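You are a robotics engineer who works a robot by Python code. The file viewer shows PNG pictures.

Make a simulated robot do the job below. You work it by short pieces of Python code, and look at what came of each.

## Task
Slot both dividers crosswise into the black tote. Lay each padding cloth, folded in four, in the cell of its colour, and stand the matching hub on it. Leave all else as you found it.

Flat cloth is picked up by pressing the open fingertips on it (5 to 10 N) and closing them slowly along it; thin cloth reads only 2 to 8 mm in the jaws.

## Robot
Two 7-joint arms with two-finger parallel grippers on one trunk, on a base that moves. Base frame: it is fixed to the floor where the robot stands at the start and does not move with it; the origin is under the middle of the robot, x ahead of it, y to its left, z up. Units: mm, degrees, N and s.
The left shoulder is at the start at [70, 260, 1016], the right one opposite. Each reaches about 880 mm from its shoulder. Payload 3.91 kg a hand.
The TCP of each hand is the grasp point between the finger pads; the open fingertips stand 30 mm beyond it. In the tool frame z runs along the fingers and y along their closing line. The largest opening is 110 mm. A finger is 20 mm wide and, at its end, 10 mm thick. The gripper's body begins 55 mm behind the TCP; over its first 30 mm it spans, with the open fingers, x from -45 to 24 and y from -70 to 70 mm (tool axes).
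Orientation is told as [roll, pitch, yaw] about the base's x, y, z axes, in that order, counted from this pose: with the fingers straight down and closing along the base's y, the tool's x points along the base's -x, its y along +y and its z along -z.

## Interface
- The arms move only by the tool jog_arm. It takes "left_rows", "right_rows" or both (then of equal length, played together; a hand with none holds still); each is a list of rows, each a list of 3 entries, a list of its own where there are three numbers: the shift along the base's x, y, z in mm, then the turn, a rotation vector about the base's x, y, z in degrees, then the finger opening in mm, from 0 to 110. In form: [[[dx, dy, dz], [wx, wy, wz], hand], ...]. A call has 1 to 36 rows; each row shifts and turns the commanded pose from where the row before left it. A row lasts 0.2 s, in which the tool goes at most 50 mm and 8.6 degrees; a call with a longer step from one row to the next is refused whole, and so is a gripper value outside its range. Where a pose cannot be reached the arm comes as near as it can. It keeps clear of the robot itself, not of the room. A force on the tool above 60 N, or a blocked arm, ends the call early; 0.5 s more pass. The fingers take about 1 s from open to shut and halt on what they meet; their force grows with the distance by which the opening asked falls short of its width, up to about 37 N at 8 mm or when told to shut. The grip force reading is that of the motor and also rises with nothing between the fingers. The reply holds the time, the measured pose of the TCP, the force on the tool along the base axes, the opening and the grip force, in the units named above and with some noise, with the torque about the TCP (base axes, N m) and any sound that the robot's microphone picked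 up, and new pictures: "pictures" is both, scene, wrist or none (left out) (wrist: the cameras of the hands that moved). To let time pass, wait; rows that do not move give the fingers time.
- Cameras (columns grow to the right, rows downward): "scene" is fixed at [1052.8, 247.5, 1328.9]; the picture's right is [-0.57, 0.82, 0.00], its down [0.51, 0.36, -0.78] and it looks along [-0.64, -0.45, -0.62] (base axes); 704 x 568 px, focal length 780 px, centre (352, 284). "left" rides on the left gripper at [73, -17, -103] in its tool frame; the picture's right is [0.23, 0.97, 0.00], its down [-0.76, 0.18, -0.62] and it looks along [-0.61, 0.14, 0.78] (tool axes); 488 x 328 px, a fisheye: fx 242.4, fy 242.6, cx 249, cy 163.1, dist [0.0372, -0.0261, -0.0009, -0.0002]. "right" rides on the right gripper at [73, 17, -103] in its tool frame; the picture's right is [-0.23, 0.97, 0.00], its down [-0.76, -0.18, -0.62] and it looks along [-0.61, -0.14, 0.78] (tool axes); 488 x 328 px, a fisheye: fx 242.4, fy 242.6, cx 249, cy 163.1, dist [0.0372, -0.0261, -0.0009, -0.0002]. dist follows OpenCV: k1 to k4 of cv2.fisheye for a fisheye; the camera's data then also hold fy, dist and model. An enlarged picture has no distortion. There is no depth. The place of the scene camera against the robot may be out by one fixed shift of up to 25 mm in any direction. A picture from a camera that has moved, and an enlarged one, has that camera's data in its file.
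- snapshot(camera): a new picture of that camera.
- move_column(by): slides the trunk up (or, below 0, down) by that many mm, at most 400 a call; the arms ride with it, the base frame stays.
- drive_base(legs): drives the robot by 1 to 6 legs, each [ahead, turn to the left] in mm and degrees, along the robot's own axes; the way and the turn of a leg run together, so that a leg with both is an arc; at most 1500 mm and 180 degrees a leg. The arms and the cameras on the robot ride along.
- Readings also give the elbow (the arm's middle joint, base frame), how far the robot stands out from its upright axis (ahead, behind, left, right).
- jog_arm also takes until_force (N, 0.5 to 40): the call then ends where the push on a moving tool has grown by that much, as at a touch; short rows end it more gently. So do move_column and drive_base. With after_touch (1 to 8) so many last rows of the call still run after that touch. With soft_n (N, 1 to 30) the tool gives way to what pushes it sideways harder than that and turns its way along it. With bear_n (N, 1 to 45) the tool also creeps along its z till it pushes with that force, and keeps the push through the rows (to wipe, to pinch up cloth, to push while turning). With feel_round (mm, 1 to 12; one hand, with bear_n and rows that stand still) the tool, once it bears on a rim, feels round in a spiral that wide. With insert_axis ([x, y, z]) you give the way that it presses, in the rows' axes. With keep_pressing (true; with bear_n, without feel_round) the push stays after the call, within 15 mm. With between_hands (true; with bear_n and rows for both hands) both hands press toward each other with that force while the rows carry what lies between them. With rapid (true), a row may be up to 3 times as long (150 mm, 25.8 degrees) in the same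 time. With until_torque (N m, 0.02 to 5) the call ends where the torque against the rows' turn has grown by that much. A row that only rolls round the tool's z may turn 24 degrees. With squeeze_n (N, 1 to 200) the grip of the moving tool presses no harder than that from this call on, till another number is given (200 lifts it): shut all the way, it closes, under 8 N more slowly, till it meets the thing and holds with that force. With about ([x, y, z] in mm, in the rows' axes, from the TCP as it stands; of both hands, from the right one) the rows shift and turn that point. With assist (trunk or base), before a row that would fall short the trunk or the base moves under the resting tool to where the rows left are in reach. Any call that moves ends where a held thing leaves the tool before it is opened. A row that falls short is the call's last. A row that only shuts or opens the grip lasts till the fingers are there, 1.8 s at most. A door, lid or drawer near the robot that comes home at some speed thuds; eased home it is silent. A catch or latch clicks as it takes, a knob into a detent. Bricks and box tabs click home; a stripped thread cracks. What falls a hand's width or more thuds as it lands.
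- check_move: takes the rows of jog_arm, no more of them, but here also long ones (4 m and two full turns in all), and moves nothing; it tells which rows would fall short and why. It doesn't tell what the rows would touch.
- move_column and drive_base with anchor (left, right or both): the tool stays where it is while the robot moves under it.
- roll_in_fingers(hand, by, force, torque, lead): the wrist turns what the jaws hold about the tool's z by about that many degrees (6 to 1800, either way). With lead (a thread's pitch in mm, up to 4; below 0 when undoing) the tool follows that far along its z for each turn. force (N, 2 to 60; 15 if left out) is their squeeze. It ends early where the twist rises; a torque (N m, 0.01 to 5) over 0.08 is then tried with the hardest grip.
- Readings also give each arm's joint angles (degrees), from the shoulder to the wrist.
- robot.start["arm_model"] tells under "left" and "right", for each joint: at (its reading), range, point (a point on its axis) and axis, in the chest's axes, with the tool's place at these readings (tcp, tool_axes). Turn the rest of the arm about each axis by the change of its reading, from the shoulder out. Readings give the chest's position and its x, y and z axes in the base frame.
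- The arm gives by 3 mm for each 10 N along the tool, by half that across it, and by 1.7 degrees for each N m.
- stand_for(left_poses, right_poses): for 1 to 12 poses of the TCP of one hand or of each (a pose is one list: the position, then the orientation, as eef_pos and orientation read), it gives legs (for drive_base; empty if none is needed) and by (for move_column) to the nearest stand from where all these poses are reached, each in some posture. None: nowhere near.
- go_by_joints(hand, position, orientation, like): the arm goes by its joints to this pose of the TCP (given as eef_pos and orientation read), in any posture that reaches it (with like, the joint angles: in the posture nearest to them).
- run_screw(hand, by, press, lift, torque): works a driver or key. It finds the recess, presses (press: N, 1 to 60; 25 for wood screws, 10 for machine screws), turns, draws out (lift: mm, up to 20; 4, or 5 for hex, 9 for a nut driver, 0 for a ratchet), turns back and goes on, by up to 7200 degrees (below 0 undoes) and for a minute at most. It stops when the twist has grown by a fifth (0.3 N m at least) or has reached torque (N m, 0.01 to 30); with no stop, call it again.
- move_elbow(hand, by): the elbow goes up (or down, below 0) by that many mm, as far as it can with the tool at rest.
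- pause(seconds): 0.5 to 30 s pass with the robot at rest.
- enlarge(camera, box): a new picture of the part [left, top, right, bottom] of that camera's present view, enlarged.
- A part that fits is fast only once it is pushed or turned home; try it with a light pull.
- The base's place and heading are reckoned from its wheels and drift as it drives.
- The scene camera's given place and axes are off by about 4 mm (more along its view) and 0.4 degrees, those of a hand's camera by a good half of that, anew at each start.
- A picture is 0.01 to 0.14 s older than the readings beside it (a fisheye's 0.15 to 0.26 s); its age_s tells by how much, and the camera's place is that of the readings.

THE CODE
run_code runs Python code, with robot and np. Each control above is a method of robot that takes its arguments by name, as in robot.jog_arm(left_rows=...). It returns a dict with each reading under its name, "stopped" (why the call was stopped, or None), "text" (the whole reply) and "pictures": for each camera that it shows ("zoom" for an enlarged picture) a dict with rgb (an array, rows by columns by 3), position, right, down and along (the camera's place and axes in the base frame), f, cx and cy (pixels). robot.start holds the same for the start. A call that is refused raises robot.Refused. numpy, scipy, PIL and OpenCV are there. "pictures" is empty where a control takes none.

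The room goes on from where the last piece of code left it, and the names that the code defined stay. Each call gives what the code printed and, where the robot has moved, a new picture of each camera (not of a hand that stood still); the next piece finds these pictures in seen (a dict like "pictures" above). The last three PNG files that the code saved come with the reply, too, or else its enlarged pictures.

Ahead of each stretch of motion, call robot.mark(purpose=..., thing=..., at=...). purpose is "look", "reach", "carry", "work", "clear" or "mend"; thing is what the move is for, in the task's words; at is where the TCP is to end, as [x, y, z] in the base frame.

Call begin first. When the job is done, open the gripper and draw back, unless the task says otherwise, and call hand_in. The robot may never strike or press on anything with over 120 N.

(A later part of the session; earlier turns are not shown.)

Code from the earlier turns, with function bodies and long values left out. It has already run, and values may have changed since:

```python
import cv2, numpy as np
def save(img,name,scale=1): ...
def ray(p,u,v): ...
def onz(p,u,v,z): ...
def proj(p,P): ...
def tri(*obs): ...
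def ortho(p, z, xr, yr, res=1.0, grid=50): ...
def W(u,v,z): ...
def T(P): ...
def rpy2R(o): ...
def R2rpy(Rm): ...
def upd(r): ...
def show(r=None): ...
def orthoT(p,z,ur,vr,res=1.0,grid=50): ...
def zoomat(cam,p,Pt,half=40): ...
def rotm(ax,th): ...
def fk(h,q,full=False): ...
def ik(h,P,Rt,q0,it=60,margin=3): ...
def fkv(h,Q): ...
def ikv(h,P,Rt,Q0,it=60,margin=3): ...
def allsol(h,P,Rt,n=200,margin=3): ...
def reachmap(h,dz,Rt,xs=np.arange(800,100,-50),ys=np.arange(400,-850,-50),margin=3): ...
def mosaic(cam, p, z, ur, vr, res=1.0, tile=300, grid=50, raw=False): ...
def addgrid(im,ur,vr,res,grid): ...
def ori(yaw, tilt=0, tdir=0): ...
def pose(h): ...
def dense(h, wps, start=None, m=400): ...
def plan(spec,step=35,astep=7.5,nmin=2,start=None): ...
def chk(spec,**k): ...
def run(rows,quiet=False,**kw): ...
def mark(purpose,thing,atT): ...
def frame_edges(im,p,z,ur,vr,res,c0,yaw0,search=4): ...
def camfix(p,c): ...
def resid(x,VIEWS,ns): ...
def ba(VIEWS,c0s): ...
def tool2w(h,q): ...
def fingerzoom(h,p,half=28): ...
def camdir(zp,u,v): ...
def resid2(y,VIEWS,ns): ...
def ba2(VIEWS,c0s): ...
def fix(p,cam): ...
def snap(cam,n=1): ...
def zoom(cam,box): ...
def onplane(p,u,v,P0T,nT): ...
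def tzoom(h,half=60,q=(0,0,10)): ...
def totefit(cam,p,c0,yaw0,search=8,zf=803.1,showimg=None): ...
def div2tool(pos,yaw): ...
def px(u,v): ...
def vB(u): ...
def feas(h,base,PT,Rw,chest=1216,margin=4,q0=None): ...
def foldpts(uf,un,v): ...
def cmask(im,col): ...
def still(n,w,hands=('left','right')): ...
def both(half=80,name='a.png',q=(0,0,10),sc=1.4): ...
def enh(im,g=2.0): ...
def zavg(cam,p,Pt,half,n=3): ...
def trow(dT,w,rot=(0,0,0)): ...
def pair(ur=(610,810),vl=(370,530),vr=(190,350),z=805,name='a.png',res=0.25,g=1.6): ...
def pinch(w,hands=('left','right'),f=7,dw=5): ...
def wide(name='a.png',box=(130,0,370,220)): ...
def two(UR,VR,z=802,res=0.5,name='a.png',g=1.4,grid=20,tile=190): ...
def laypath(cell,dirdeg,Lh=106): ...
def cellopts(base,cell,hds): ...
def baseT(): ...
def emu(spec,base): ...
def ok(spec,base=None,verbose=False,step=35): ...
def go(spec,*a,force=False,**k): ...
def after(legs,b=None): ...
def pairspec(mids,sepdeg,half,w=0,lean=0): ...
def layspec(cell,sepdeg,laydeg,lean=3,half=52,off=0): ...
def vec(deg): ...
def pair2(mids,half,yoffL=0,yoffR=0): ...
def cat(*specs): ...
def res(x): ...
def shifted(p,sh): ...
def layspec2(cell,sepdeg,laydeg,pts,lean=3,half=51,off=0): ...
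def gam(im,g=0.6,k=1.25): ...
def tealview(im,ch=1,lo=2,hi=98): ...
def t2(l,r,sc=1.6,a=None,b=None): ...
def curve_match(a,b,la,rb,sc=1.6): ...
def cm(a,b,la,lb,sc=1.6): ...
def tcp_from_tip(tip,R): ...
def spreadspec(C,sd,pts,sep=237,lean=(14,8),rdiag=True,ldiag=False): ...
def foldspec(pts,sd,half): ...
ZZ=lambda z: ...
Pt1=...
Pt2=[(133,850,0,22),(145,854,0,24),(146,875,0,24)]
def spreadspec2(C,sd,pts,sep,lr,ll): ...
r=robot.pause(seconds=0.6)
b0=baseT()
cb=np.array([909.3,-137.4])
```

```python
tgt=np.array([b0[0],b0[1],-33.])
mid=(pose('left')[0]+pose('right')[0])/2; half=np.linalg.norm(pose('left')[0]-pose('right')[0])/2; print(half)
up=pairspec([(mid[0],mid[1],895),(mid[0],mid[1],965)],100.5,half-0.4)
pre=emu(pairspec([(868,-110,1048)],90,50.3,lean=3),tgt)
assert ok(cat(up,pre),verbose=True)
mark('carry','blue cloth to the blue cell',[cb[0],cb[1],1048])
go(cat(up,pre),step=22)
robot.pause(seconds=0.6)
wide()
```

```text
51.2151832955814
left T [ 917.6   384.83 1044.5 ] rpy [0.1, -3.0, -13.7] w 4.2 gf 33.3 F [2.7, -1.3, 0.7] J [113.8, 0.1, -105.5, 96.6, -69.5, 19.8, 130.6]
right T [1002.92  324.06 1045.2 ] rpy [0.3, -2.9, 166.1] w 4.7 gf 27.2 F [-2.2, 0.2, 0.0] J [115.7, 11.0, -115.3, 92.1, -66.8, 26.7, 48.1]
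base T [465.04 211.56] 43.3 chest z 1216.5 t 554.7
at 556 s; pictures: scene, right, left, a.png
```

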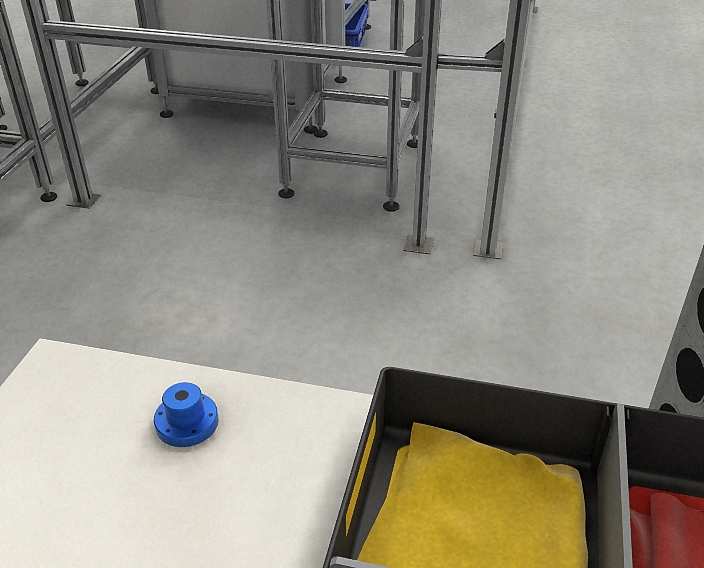

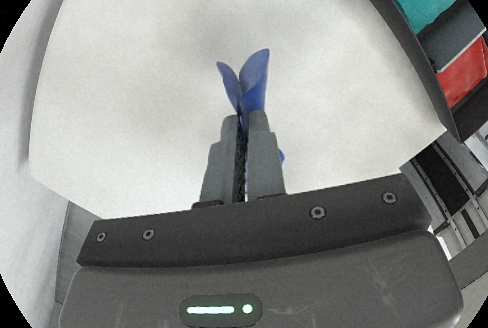

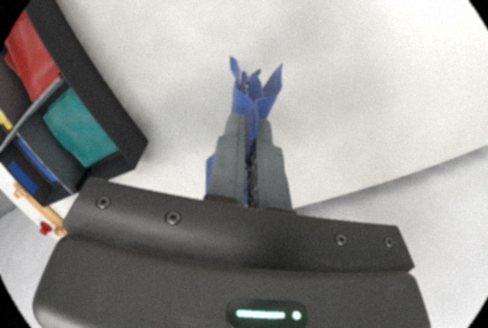

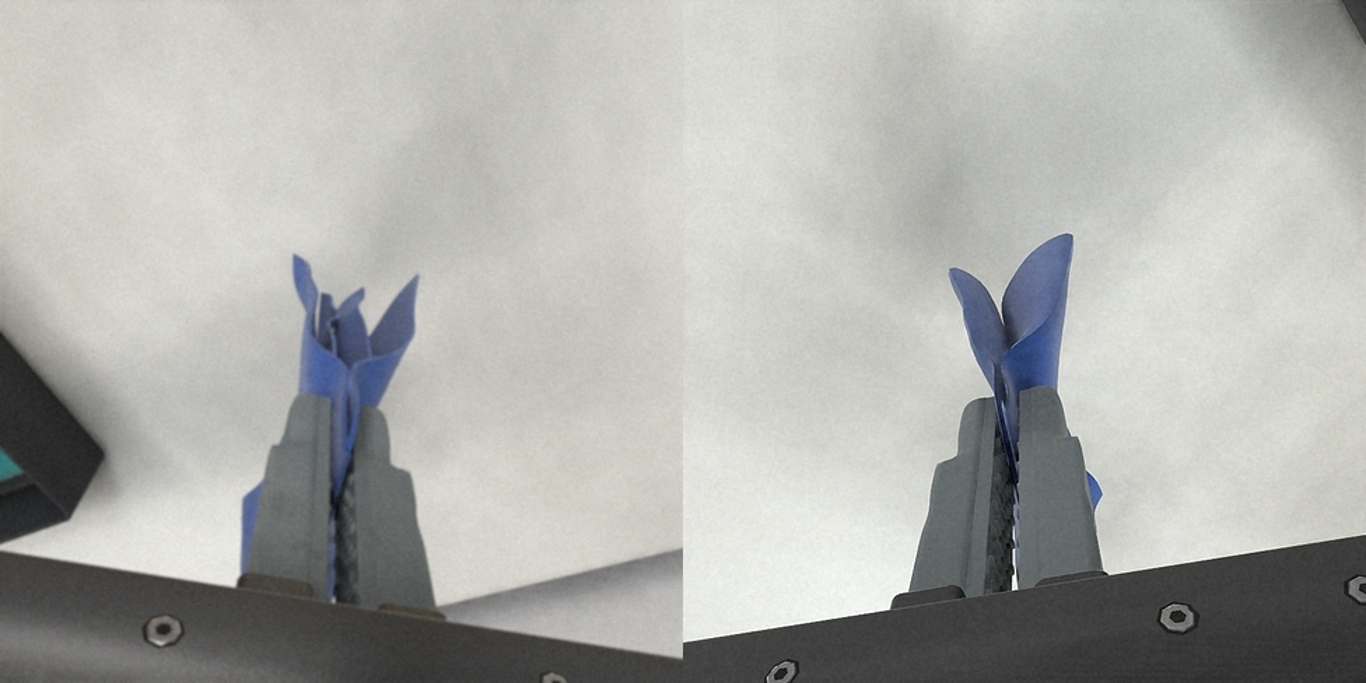

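```python
r=robot.drive_base(legs=[[0,float(tgt[2]-b0[2])]]); upd(r); show(r); print(r['stopped'],T(np.array(r['left_elbow'])),T(np.array(r['right_elbow'])))
robot.pause(seconds=0.8)
pl=snap('left');pr=snap('right')
ta,_=totefit('left',pl,(815,-43),0,search=8)
tb,_=totefit('right',pr,(815,-43),0,search=8)
za=zoom('left',(160,0,340,180)); zb=zoom('right',(150,0,330,180))
save(np.hstack([gam(za['rgb']),gam(zb['rgb'])]),'a.png',1.6)
```

```text
left T [ 868.16  -51.62 1044.1 ] rpy [-0.1, -2.9, -67.8] w 4.2 gf 33.2 F [0.8, -1.9, 0.4] J [113.7, 0.1, -105.5, 96.4, -69.6, 20.0, 130.5]
right T [ 869.54 -156.81 1044.2 ] rpy [0.2, -3.0, 111.8] w 4.7 gf 27.5 F [-0.7, 1.0, 0.0] J [115.6, 11.1, -115.2, 92.1, -66.8, 26.5, 48.3]
base T [467.96 215.68] -10.9 chest z 1216.5 t 559.0
None [ 943.25  184.74 1361.  ] [ 651.06 -265.3  1367.  ]
left tote [816.93 -47.54  -0.26] n 86 med 0.945532120953672
right tote [816.99 -41.3    0.25] n 72 med 0.32041692223729257
at 560 s; pictures: scene, right, left, a.png
```

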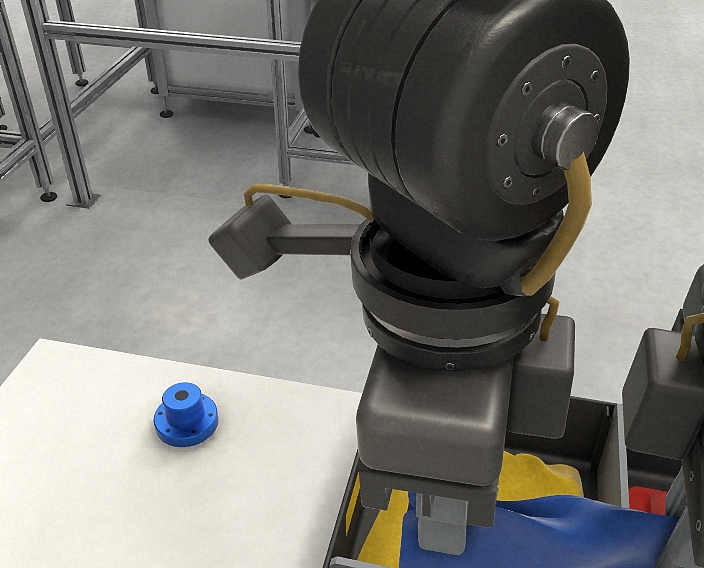

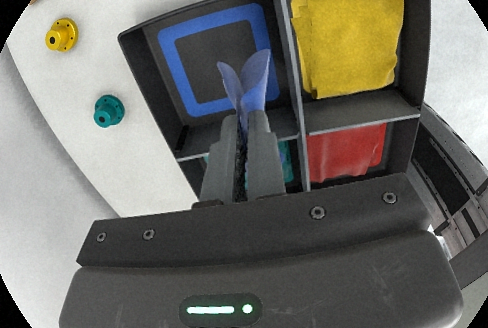

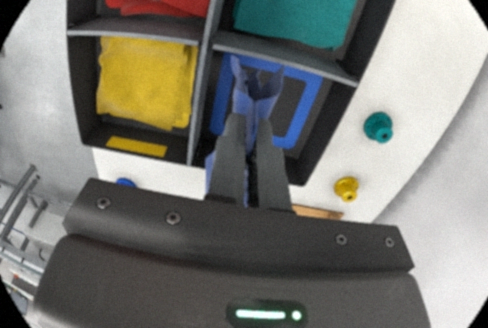

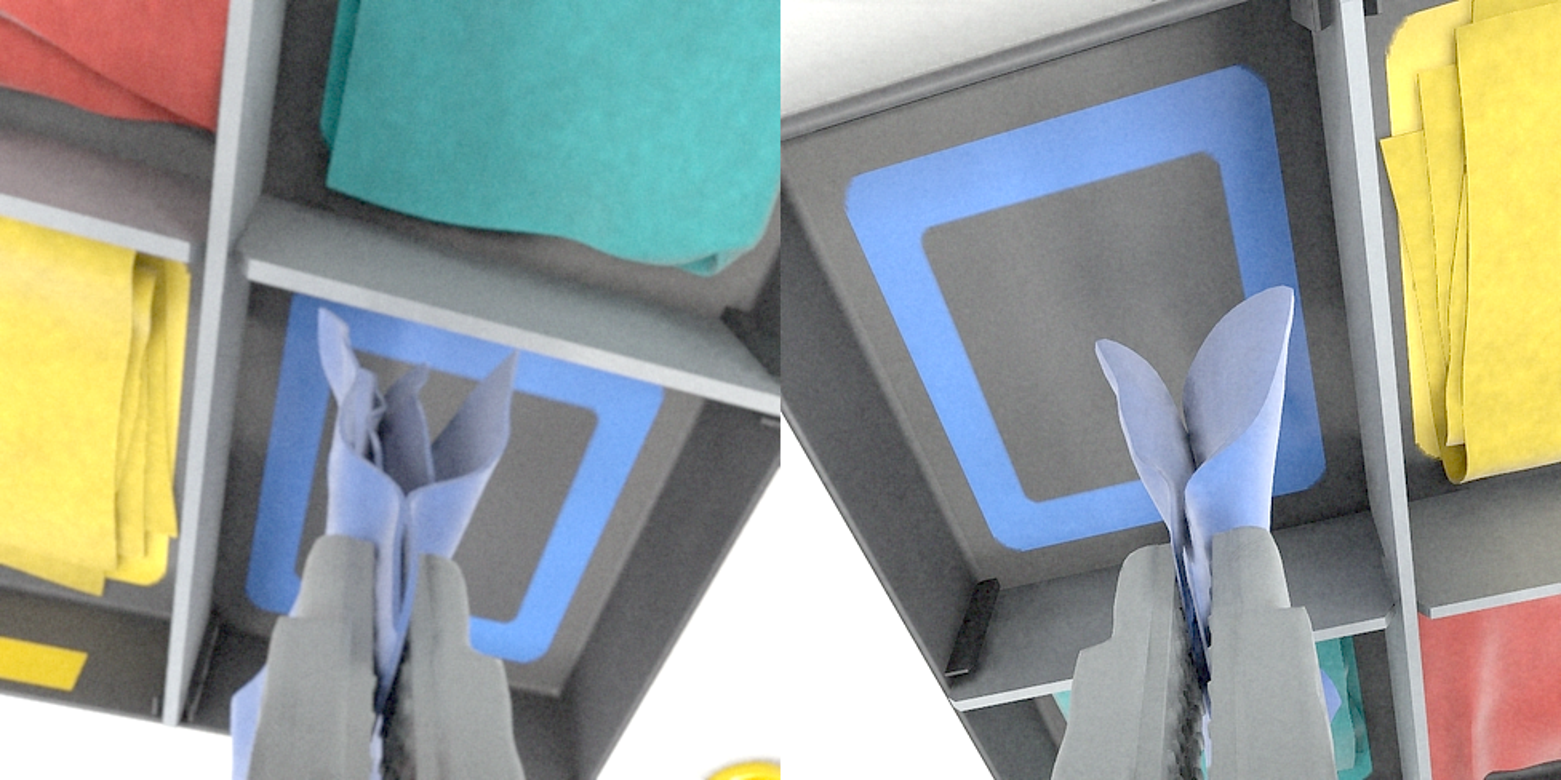

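```python
oR=lambda x,y,z:np.round(T(onz(zb,(x-781)/1.6,y/1.6,z)),1); oL=lambda x,y,z:np.round(T(onz(za,x/1.6,y/1.6,z)),1)
print('R inner',oR(919,229,803),oR(1218,149,803),oR(1028,503,803))
print('L inner',oL(598,408,803),oL(520,623,803))
for z in (905,915): print(z,oL(320,308,z),oL(516,352,z),oL(425,364,z),oR(1097,342,z),oR(1292,288,z))
print(t2((320,308),(1340,704)),t2((232,700),(1292,288)))
```

```text
R inner [ 964.4 -189.5  803. ] [ 856.1 -189.4  803. ] [965.1 -80.9 803. ]
L inner [961.8 -81.  803. ] [ 967.6 -188.6  803. ]
905 [847. -41. 905.] [900.7 -39.  905. ] [877.7 -48.1 905. ] [ 896.  -167.9  905. ] [ 842.6 -169.5  905. ]
915 [847.1 -38.1 915. ] [898.6 -36.1 915. ] [876.5 -44.9 915. ] [ 894.2 -170.8  915. ] [ 843.  -172.3  915. ]
(array([847.7, -36.8, 919.1]), [array([1.2, 0.3]), array([ 0.9, -0.2])]) (array([ 842.5, -172.6,  916. ]), [array([0.8, 0.1]), array([ 1.1, -0.2])])
at 560 s; pictures: none, as the robot has not moved
```

```python
cb=np.array([910.3,-135.2])
Pb0=[(62,1040,0,0)]
Pb1=[(60,1005,0,0),(54,984,0,0),(35,958,6,0),(20,940,14,0),(35,933,15,0),(57,914,15,0),(86,884,10,0),(111,858,3,0),(120,848,0,0)]
Pb2=[(131,850,0,22),(143,854,0,24),(144,875,0,24)]
L1=layspec2(cb,90,0,Pb0+Pb1,half=50.2);L2=layspec2(cb,90,0,Pb2,half=50.2);L3=layspec2(cb,90,0,[(140,925,0,30),(105,985,0,50)],half=52)
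assert ok(cat(L1,L2,L3),verbose=True)
mark('carry','blue cloth into the blue cell',L1['right'][-1][0])
go(L1,step=14)
mark('clear','blue cloth',L3['right'][-1][0])
go(L2,step=6,quiet=True)
go(L3)
robot.pause(seconds=0.6)
two((800,1020),(-245,-25),z=808,res=0.4,g=1.1)
```

```text
left T [938.6 -83.7 849.2] rpy [0.0, -3.1, -68.3] w 4.2 gf 32.6 F [-0.3, -0.9, 2.1] J [93.2, -5.4, -121.9, 71.5, -57.0, 11.6, 112.6]
right T [ 938.96 -186.56  848.4 ] rpy [-0.1, -2.7, 111.7] w 4.4 gf 27.3 F [-0.3, 0.0, 0.3] J [92.7, -0.2, -126.5, 60.2, -56.7, 21.8, 33.2]
base T [467.96 215.68] -10.8 chest z 1216.2 t 564.8
left T [923.68 -81.45 985.4 ] rpy [0.1, -3.0, -68.1] w 50.4 gf 0.1 F [-0.6, -1.1, -0.1] J [107.1, -2.6, -113.2, 81.3, -66.0, 19.0, 117.9]
right T [ 923.09 -188.88  985.5 ] rpy [-0.2, -3.0, 111.6] w 50.4 gf 0.0 F [-0.2, -0.5, 0.5] J [106.7, 5.7, -118.8, 72.7, -66.6, 26.0, 35.8]
base T [467.96 215.68] -10.8 chest z 1216.5 t 568.1
at 569 s; pictures: scene, right, left, a.png
```

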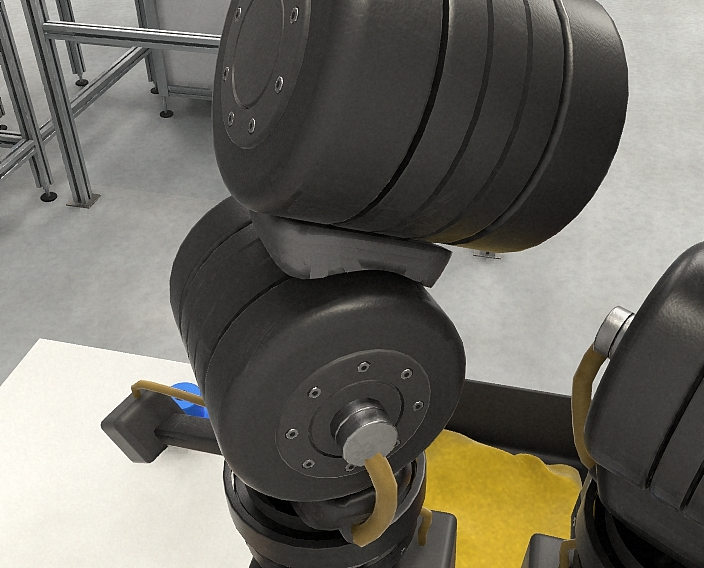

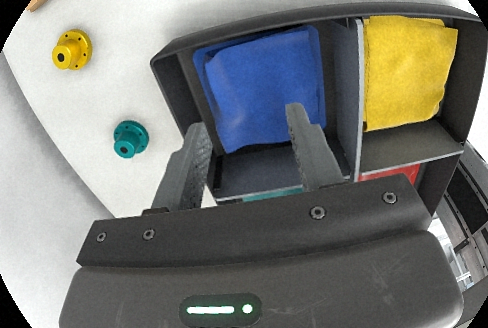

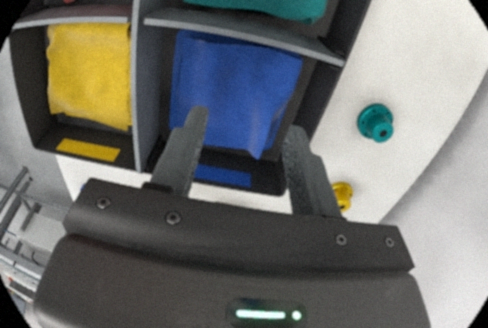

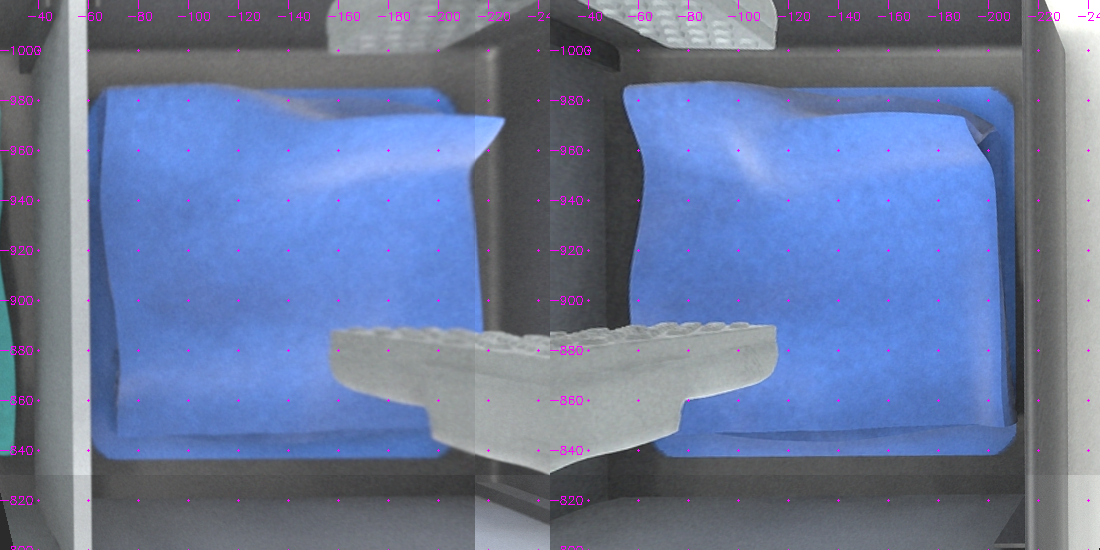

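```python
pl=snap('left');pr=snap('right')
za=zavg('left',pl,np.array([950,-175,820]),45,3); zb=zavg('right',pr,np.array([950,-175,820]),50,3)
save(np.hstack([gam(za['rgb']),gam(zb['rgb'])]),'a.png',1.6)
```

```text
at 569 s; pictures: a.png
```

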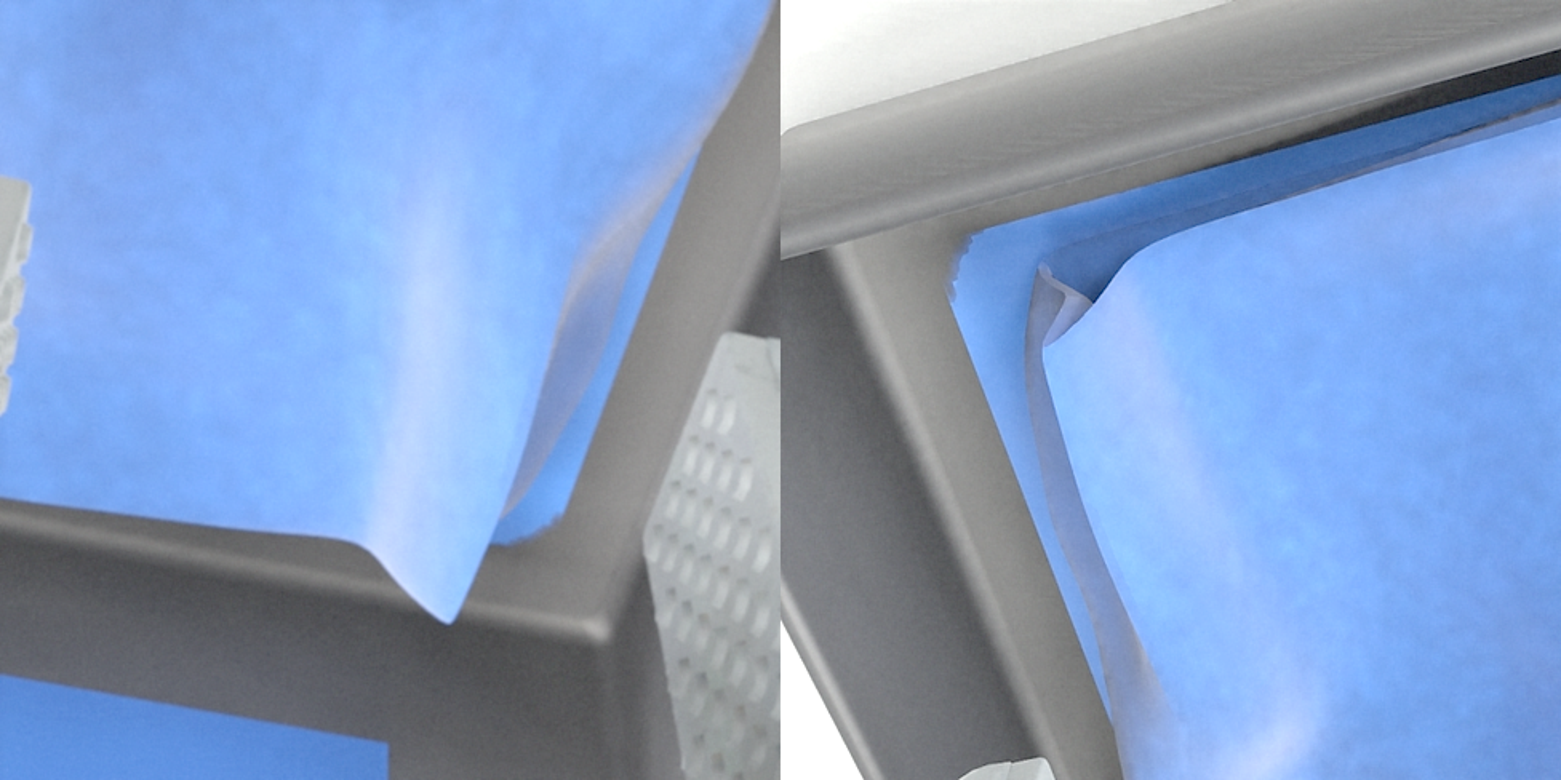

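```python
za=zavg('left',pl,np.array([1118,-113,820]),28,3); zb=zavg('right',pr,np.array([1118,-113,820]),28,3)
zy=zavg('right',pr,np.array([1138,-270,820]),32,3)
save(np.hstack([gam(za['rgb'],0.8,1.1),gam(zb['rgb'],0.8,1.1),gam(zy['rgb'],0.8,1.1)]),'a.png',1.0)
am=robot.start['arm_model']['right']; print(am)
```

```text
{'at': [129.29, 31.4, -127.27, 91.7, -74.79, 32.32, 143.68], 'range': [[-66.0, 170.0], [-23.0, 147.0], [-147.0, 147.0], [2.0, 144.0], [-84.0, 84.0], [-115.0, 115.0], [-172.0, 172.0]], 'point': [[69.8, -187.7, 0.1], [69.8, -260.0, 0.1], [144.8, -319.2, 61.5], [341.6, -436.1, 198.3], [521.5, -290.5, 163.4], [554.9, -315.0, 97.9], [554.9, -315.0, 42.9]], 'axis': [[0.0, -1.0, 0.0001], [0.6334, -0.0001, -0.7738], [0.6605, -0.521, 0.5407], [-0.26, 0.5169, 0.8156], [0.6811, -0.5006, 0.5344], [0.5923, 0.8057, -0.0002], [-0.0003, 0.0, -1.0]], 'slides': [False, False, False, False, False, False, False], 'tcp': [554.8, -315.0, -92.1], 'tool_axes': [[-1.0, 0.0, 0.0003], [0.0, 1.0, 0.0], [-0.0003, 0.0, -1.0]]}
at 569 s; pictures: a.png
```

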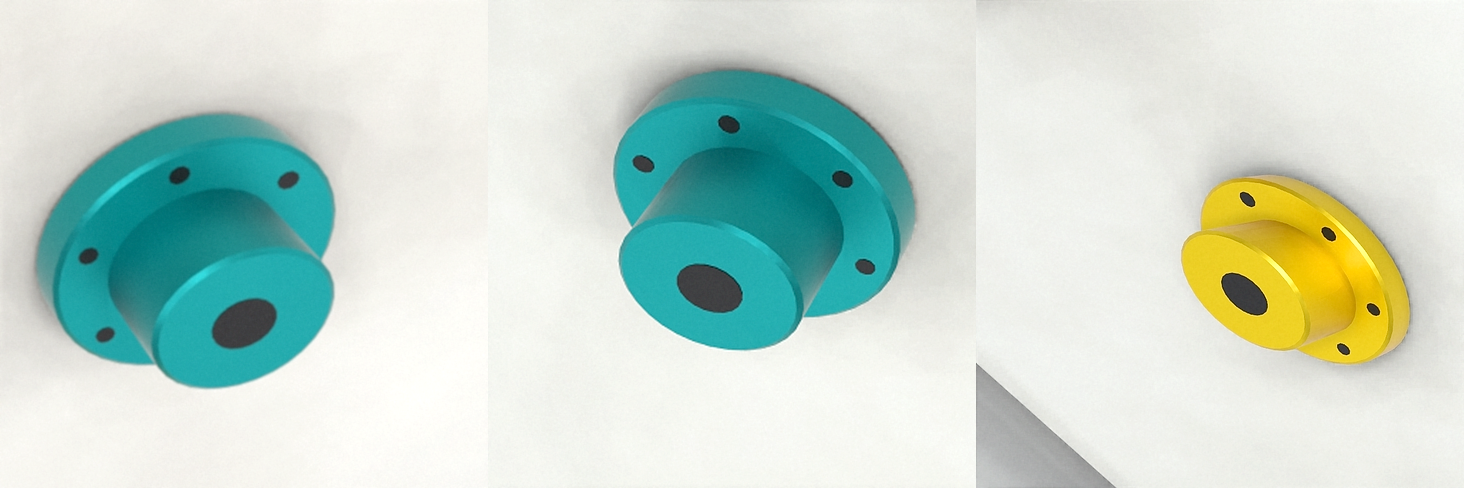

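```python
X,e=tri((za,244,323),(zb,709-488,288)); top=T(X); print('teal top',top,e)
for a_,b_ in (((179,175),(843,179)),((179,175),(729,124)),((288,180),(729,124)),((288,180),(643,163)),((88,256),(843,179)),((179,175),(643,163)),((88,256),(729,124)),((105,334),(843,179))):
    X,e=tri((za,*a_),(zb,b_[0]-488,b_[1])); print(a_,b_,np.round(T(X),1),e)
print('boss dia',np.linalg.norm(onz(zb,621-488,258,top[2])-onz(zb,801-488,318,top[2])))
print('yellow top',T(onz(zy,1244-976,293,top[2])))
```

```text
teal top [1118.33 -117.34  835.93] [array([1.3, 0.8]), array([ 1.6, -0.8])]
(179, 175) (843, 179) [1116.  -108.3  789.5] [array([-12.9,  -5.8]), array([-12. ,   6.5])]
(179, 175) (729, 124) [1140.2 -118.1  767.5] [array([15.5,  8.2]), array([17. , -7.8])]
(288, 180) (729, 124) [1156.8 -112.6  762.6] [array([-26.8, -11.5]), array([-24.9,  14.1])]
(288, 180) (643, 163) [1166.  -113.1  767.2] [array([15.2,  8.1]), array([16.3, -7.8])]
(88, 256) (843, 179) [1096.1 -121.7  812.4] [array([0.9, 0.6]), array([ 1.3, -0.6])]
(179, 175) (643, 163) [1146.4 -118.7  775.4] [array([51.8, 32.8]), array([ 62.9, -24.7])]
(88, 256) (729, 124) [1116.1 -131.6  794.8] [array([26.7, 15.5]), array([ 31.9, -13.9])]
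(105, 334) (843, 179) [1091.5 -128.5  828.7] [array([-25.5, -12.3]), array([-25.7,  14.5])]
boss dia 33.030333540659434
yellow top [1135.64 -272.2   835.93]
at 569 s; pictures: none, as the robot has not moved
```

```python
HT=np.array([1118.3,-117.3]); ctl=np.array([911,51.])
def hubpose(xy,ztip,tilt,phi,yaw=None):
    R=ori(phi+180 if yaw is None else yaw,tilt,phi); return (tcp_from_tip([xy[0],xy[1],ztip],R)+12*np.tan(np.radians(tilt))*vec(phi),R)
bt=baseT()
for tl in (10,15,20,25):
    print(tl,[(ph,feas('left',bt,[hubpose(HT,z,tl,ph)[0] for z in (818,905)],ori(ph+180,tl,ph)).all()) for ph in (-60,-45,-20,0)])
ps=snap('scene'); zs=zoom('scene',(140,370,240,460)); save(zs['rgb'],'a.png',0.8)
```

```text
10 [(-60, np.False_), (-45, np.False_), (-20, np.False_), (0, np.False_)]
15 [(-60, np.True_), (-45, np.True_), (-20, np.False_), (0, np.False_)]
20 [(-60, np.True_), (-45, np.True_), (-20, np.True_), (0, np.False_)]
25 [(-60, np.True_), (-45, np.True_), (-20, np.True_), (0, np.False_)]
at 569 s; pictures: a.png
```

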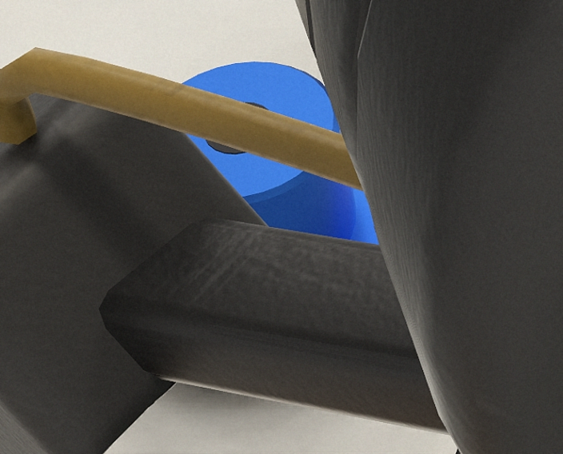

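```python
ps2=shifted(ps,np.array([18.5,10,0]))
HB=T(onz(ps2,181.3,395.3,836))[:2]; print('blue hub',HB)
RL=ori(135,20,-45)
spec={'right':[(np.array([945,-192,930]),ori(90),0),(np.array([953,-192,870]),ori(90),0)],
      'left':[(np.array([975,-30,985]),ori(205,8,-45),52),(np.array([1040,-20,975]),ori(150,16,-45),52)]}
S2={'right':[(np.array([958,-192,852]),None,0),(np.array([964,-192,846]),None,0),(np.array([971,-192,846]),None,0)]}
S3={'right':[(np.array([970,-192,870]),None,0),(np.array([940,-200,960]),ori(95),30)]}
assert ok(spec,verbose=True)
mark('work','blue cloth: smooth its corner',[971,-192,846])
go(spec,quiet=True)
r=go(S2,step=6,until_force=12)
go(S3,step=30,quiet=True)
robot.pause(seconds=0.6)
pl=snap('left');pr=snap('right')
za=zavg('left',pl,np.array([950,-175,820]),45,2); zb=zavg('right',pr,np.array([950,-175,820]),50,2)
save(np.hstack([gam(za['rgb']),gam(zb['rgb'])]),'a.png',1.6)
```

```text
blue hub [ 666.5  -399.36]
left T [1040.17  -20.02  974.5 ] rpy [4.1, 15.9, 172.3] w 50.4 gf 0.0 F [0.3, -0.9, 0.8] J [111.7, 10.2, -127.0, 91.8, -50.6, 5.0, -5.5]
right T [ 971.31 -191.51  845.5 ] rpy [0.2, 0.1, 111.6] w 0.0 gf 3.1 F [-0.2, -0.2, 0.3] J [89.6, -8.4, -131.1, 43.0, -59.3, 28.4, 27.0]
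base T [467.96 215.68] -10.8 chest z 1216.6 t 575.4
at 577 s; pictures: scene, right, left, a.png
```

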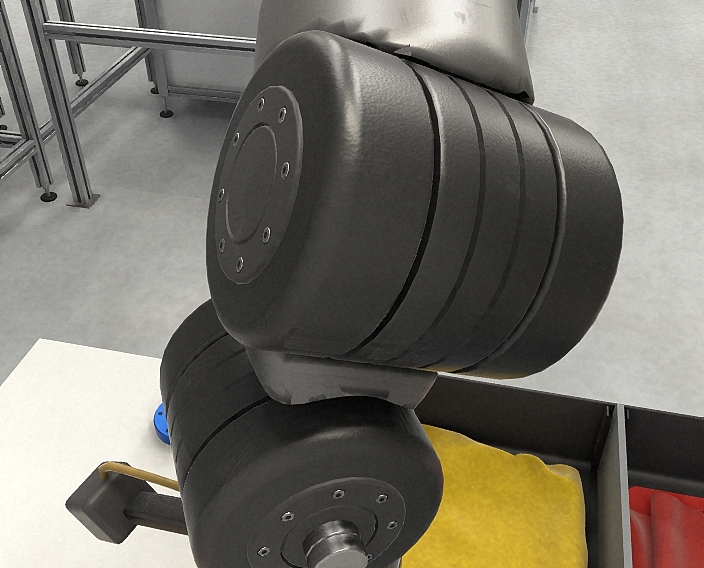

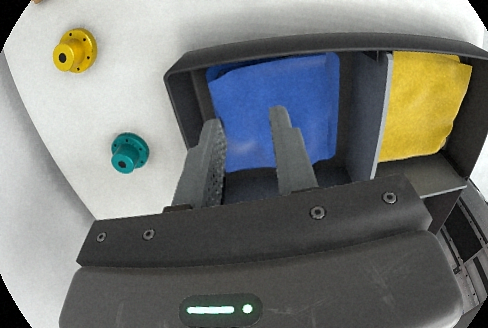

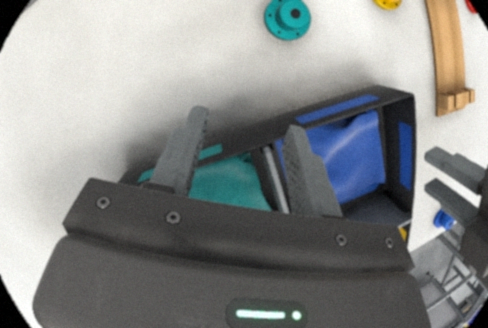

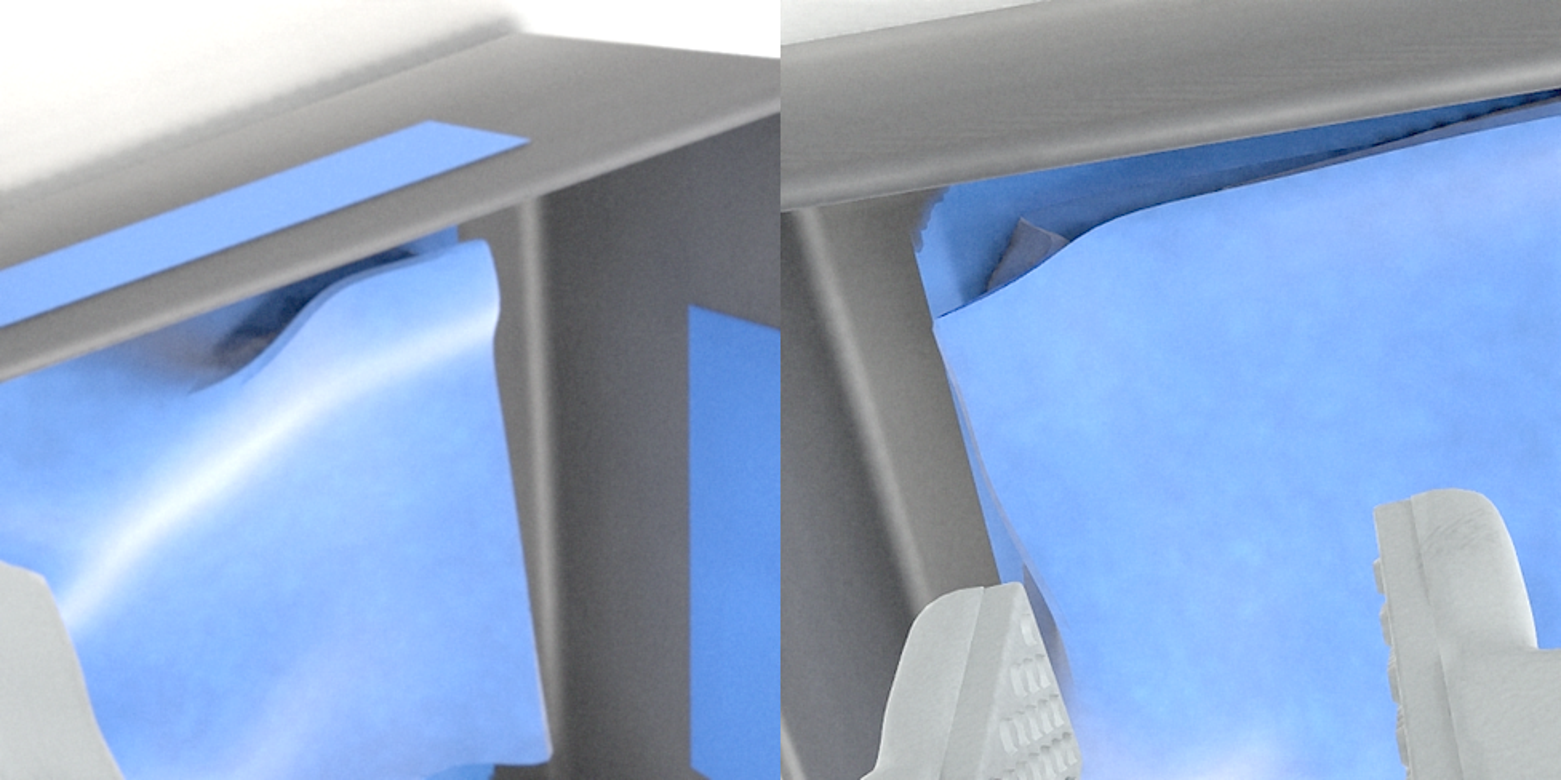

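```python
print(t2((487,242),(935,318)))
pL1,RL=hubpose(HT,850,20,-45)
RRt=ori(90)
spec={'right':[(np.array([800,-330,950]),ori(100),52),(np.r_[HB,890],ori(110),52)],
      'left':[(hubpose(HT-[25,-25],900,20,-45)[0],RL,52),(pL1,RL,52)]}
print(ok(cat(spec,{'right':[(np.r_[HB,845],None,52)],'left':[(hubpose(HT,819,20,-45)[0],RL,52)]}),verbose=True))
```

```text
(array([ 979.9, -198.2,  829.9]), [array([ 0.6, -1.1]), array([1.5, 0.7])])
True
at 577 s; pictures: scene
```

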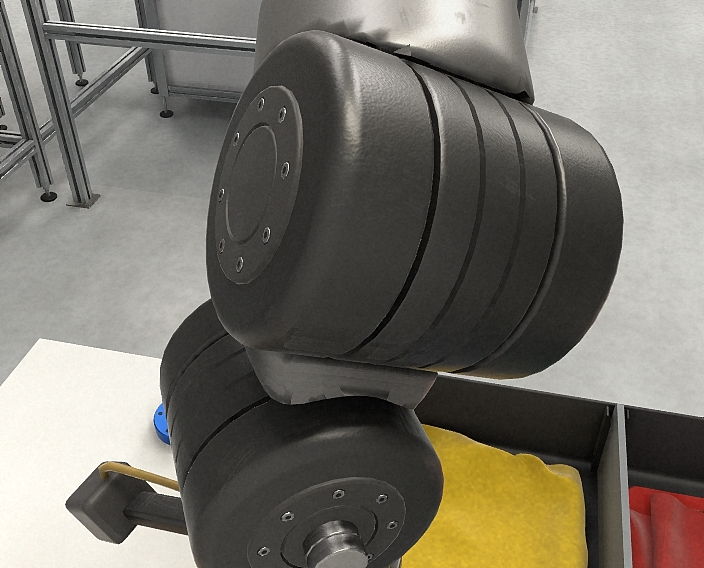

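```python
mark('reach','teal hub and blue hub',np.r_[HB,845])
go(spec)
robot.pause(seconds=0.6)
pl=snap('left');pr=snap('right')
za=zavg('left',pl,np.r_[HT,825],70,1); zb=zavg('right',pr,np.r_[HB,825],70,1)
import cv2
ia=gam(za['rgb'],0.8,1.1).copy(); ib=gam(zb['rgb'],0.8,1.1).copy()
def ring(im,p,c,z,r,col=(255,0,0)):
    for t in np.linspace(0,2*np.pi,36,endpoint=False):
        q=proj(p,W(c[0]+r*np.cos(t),c[1]+r*np.sin(t),z)); cv2.circle(im,(int(round(q[0])),int(round(q[1]))),1,col,-1)
for im,p,c in ((ia,za,HT),(ib,zb,HB)):
    ring(im,p,c,836,16.7); ring(im,p,c,812,29,(255,255,0))
save(np.hstack([ia,ib]),'a.png',1.6)
```

```text
left T [1113.96 -113.44  877.3 ] rpy [0.0, 19.5, 156.5] w 50.4 gf 0.0 F [-0.1, -1.1, 0.9] J [91.4, -3.8, -127.0, 46.0, -48.0, 11.9, -42.2]
right T [ 666.12 -399.47  889.5 ] rpy [-0.3, -0.1, 131.7] w 51.7 gf 0.0 F [0.0, -0.3, 0.0] J [101.9, 51.2, -123.4, 99.8, -64.8, 3.5, -5.3]
base T [467.96 215.68] -10.8 chest z 1216.4 t 580.0
at 581 s; pictures: scene, right, left, a.png
```

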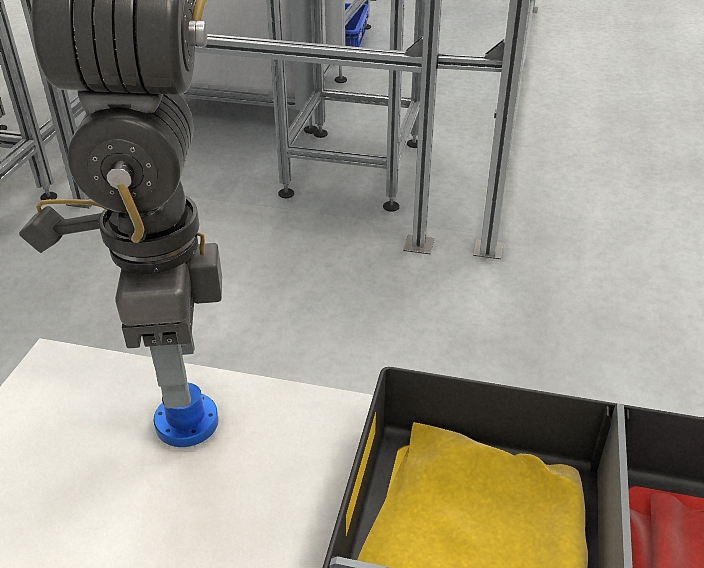

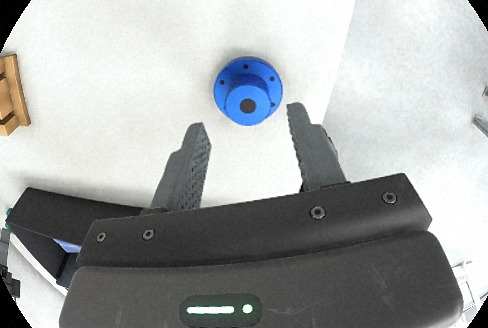

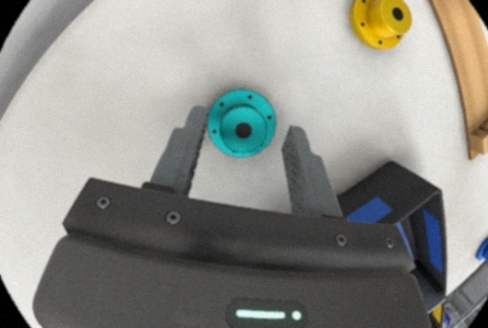

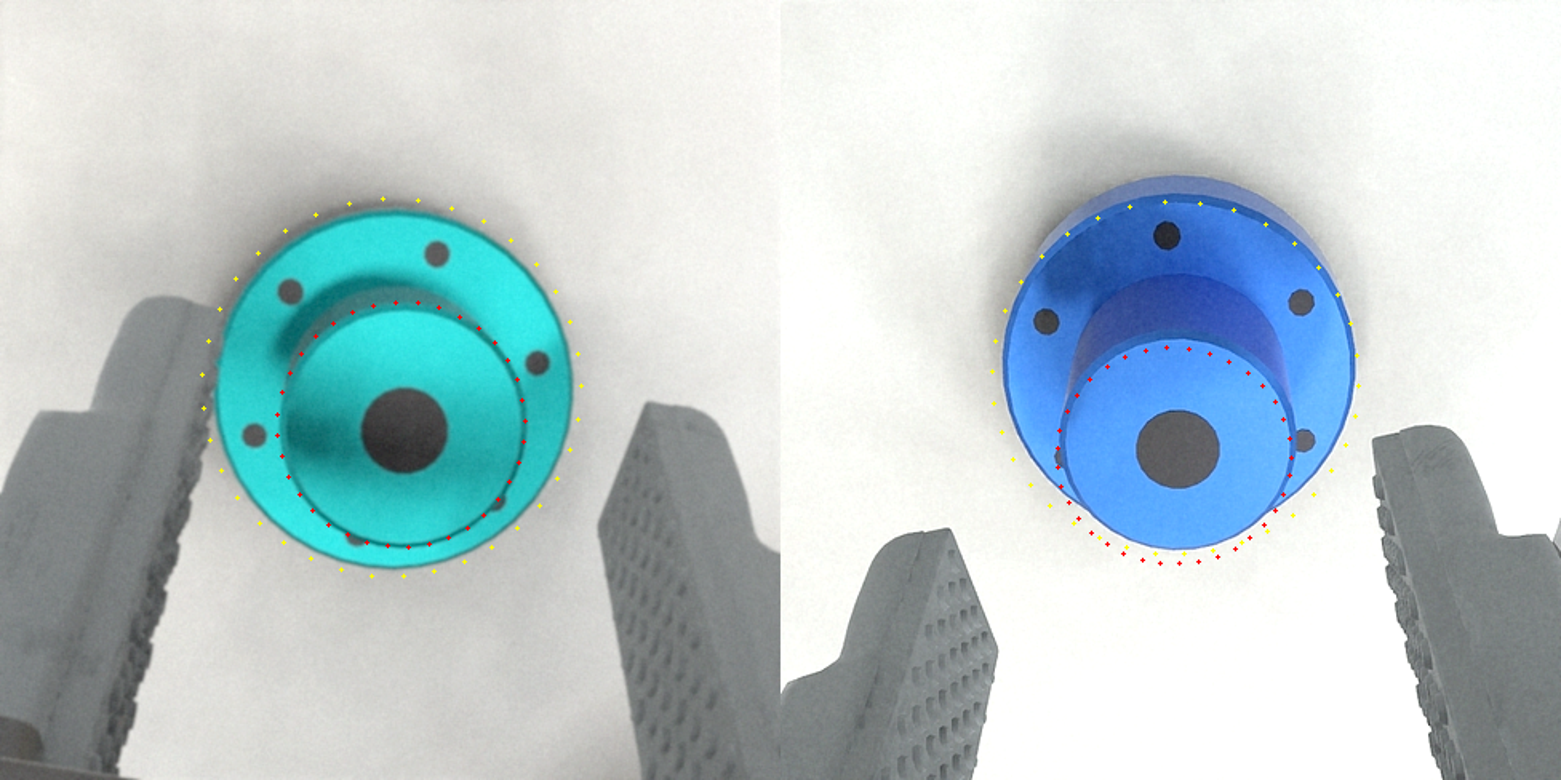

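```python
HT=T(onz(za,404/1.6,431/1.6,836))[:2]; HB=T(onz(zb,397/1.6,448/1.6,836))[:2]; print(HT,HB)
zy=zavg('left',pl,np.array([1136,-272,825]),35,1); save(zy['rgb'],'b.png',1)
go({'right':[(np.r_[HB,868],None,50),(np.r_[HB,846],None,48)],'left':[(hubpose(HT,835,20,-45)[0],RL,50),(hubpose(HT,819,20,-45)[0],RL,48)]},step=14,quiet=True)
r=run(still(0,[0,0,0]),squeeze_n=200)
r=robot.pause(seconds=0.5); upd(r); show(r)
```

```text
[1117.82 -117.36] [ 666.18 -401.63]
left T [1114.13 -112.76  847.8 ] rpy [0.2, 20.0, 156.7] w 33.0 gf 37.3 F [0.4, -1.1, 1.1] J [88.0, -4.4, -127.8, 43.2, -45.7, 10.8, -42.9]
right T [ 666.65 -401.94  846.1 ] rpy [-0.3, -0.1, 131.6] w 33.0 gf 37.1 F [0.0, 0.3, 0.9] J [96.0, 49.9, -123.7, 95.9, -60.5, 1.1, -7.3]
base T [467.96 215.68] -10.8 chest z 1216.4 t 583.3
left T [1114.13 -112.76  847.8 ] rpy [0.2, 20.0, 156.7] w 33.0 gf 37.6 F [0.3, -1.2, 1.2] J [88.0, -4.4, -127.8, 43.2, -45.7, 10.8, -42.9]
right T [ 666.65 -401.94  846.1 ] rpy [-0.3, -0.1, 131.6] w 33.0 gf 36.9 F [0.1, 0.6, 0.9] J [96.0, 49.9, -123.7, 95.9, -60.5, 1.1, -7.4]
base T [467.96 215.68] -10.8 chest z 1216.4 t 583.8
at 584 s; pictures: scene, right, left, b.png
```

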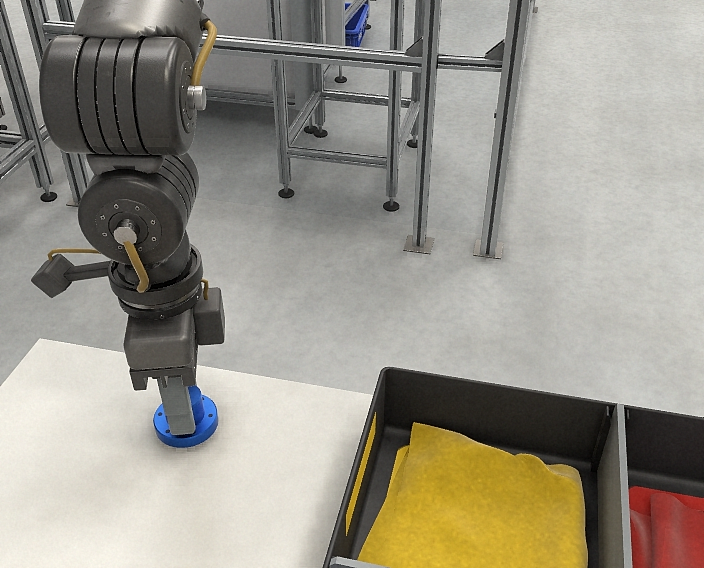

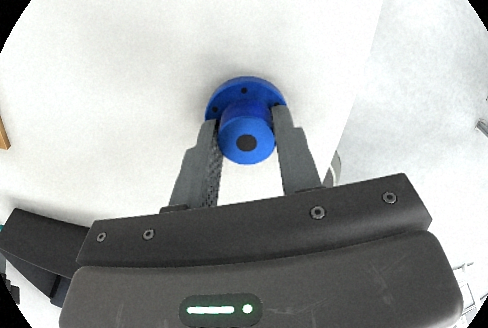

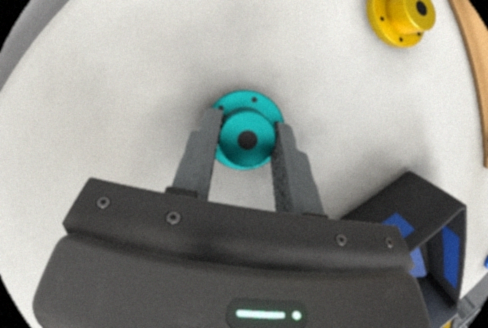

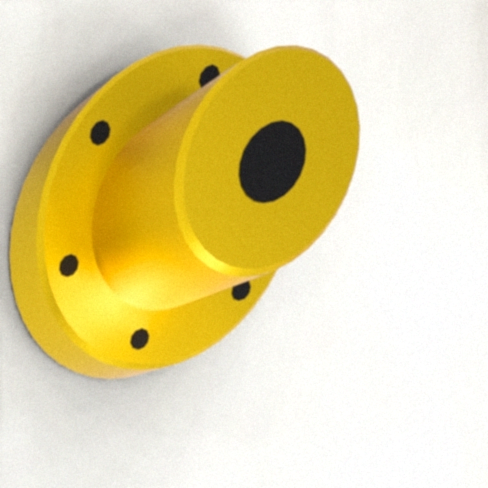

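```python
print('yellow',T(onz(zy,272,161,836)))
RL2=ori(180,20,0); cT=np.array([911,47.]); cB=np.array([911,-134.])
pT=cT-5.9*vec(0)[:2]
spec={'left':[(np.array([1108,-107,900]),RL,0),(np.array([1065,-65,955]),ori(145,20,-35),0),(np.r_[pT+[15,-8],952],ori(177,20,-3),0),(np.r_[pT,925],RL2,0),(np.r_[pT,872],RL2,0)],
      'right':[(np.r_[HB+[5,5],900],None,0),(np.array([720,-340,952]),ori(105),0),(np.r_[cB-[10,10],952],ori(91),0),(np.r_[cB,925],ori(90),0),(np.r_[cB,870],ori(90),0)]}
assert ok(spec,verbose=True)
mark('carry','teal hub and blue hub onto their cloths',np.r_[cB,856])
r=go(spec,step=30)
r=robot.pause(seconds=0.6); upd(r); show(r)
```

```text
yellow [1135.12 -271.91  836.  ]
left T [904.62  46.45 872.1 ] rpy [-0.2, 20.1, -158.7] w 33.0 gf 37.5 F [-0.6, -0.9, -0.4] J [100.6, -2.8, -125.9, 112.1, -69.0, -14.6, 55.1]
right T [ 911.29 -133.65  870.1 ] rpy [0.2, -0.1, 111.9] w 33.0 gf 37.4 F [-0.1, -0.4, -1.2] J [93.8, 1.4, -116.8, 74.7, -65.2, 10.7, 42.0]
base T [467.96 215.68] -10.8 chest z 1216.2 t 587.9
left T [904.46  46.3  872.2 ] rpy [-0.2, 20.1, -158.7] w 33.0 gf 37.3 F [-0.3, -0.7, -0.6] J [100.6, -2.8, -125.8, 112.1, -69.0, -14.6, 55.2]
right T [ 911.26 -133.75  870.4 ] rpy [0.3, -0.1, 111.9] w 33.0 gf 36.4 F [0.0, -0.4, -1.3] J [93.8, 1.4, -116.7, 74.7, -65.2, 10.7, 42.0]
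base T [467.96 215.68] -10.8 chest z 1216.2 t 588.5
at 588 s; pictures: scene, right, left
```

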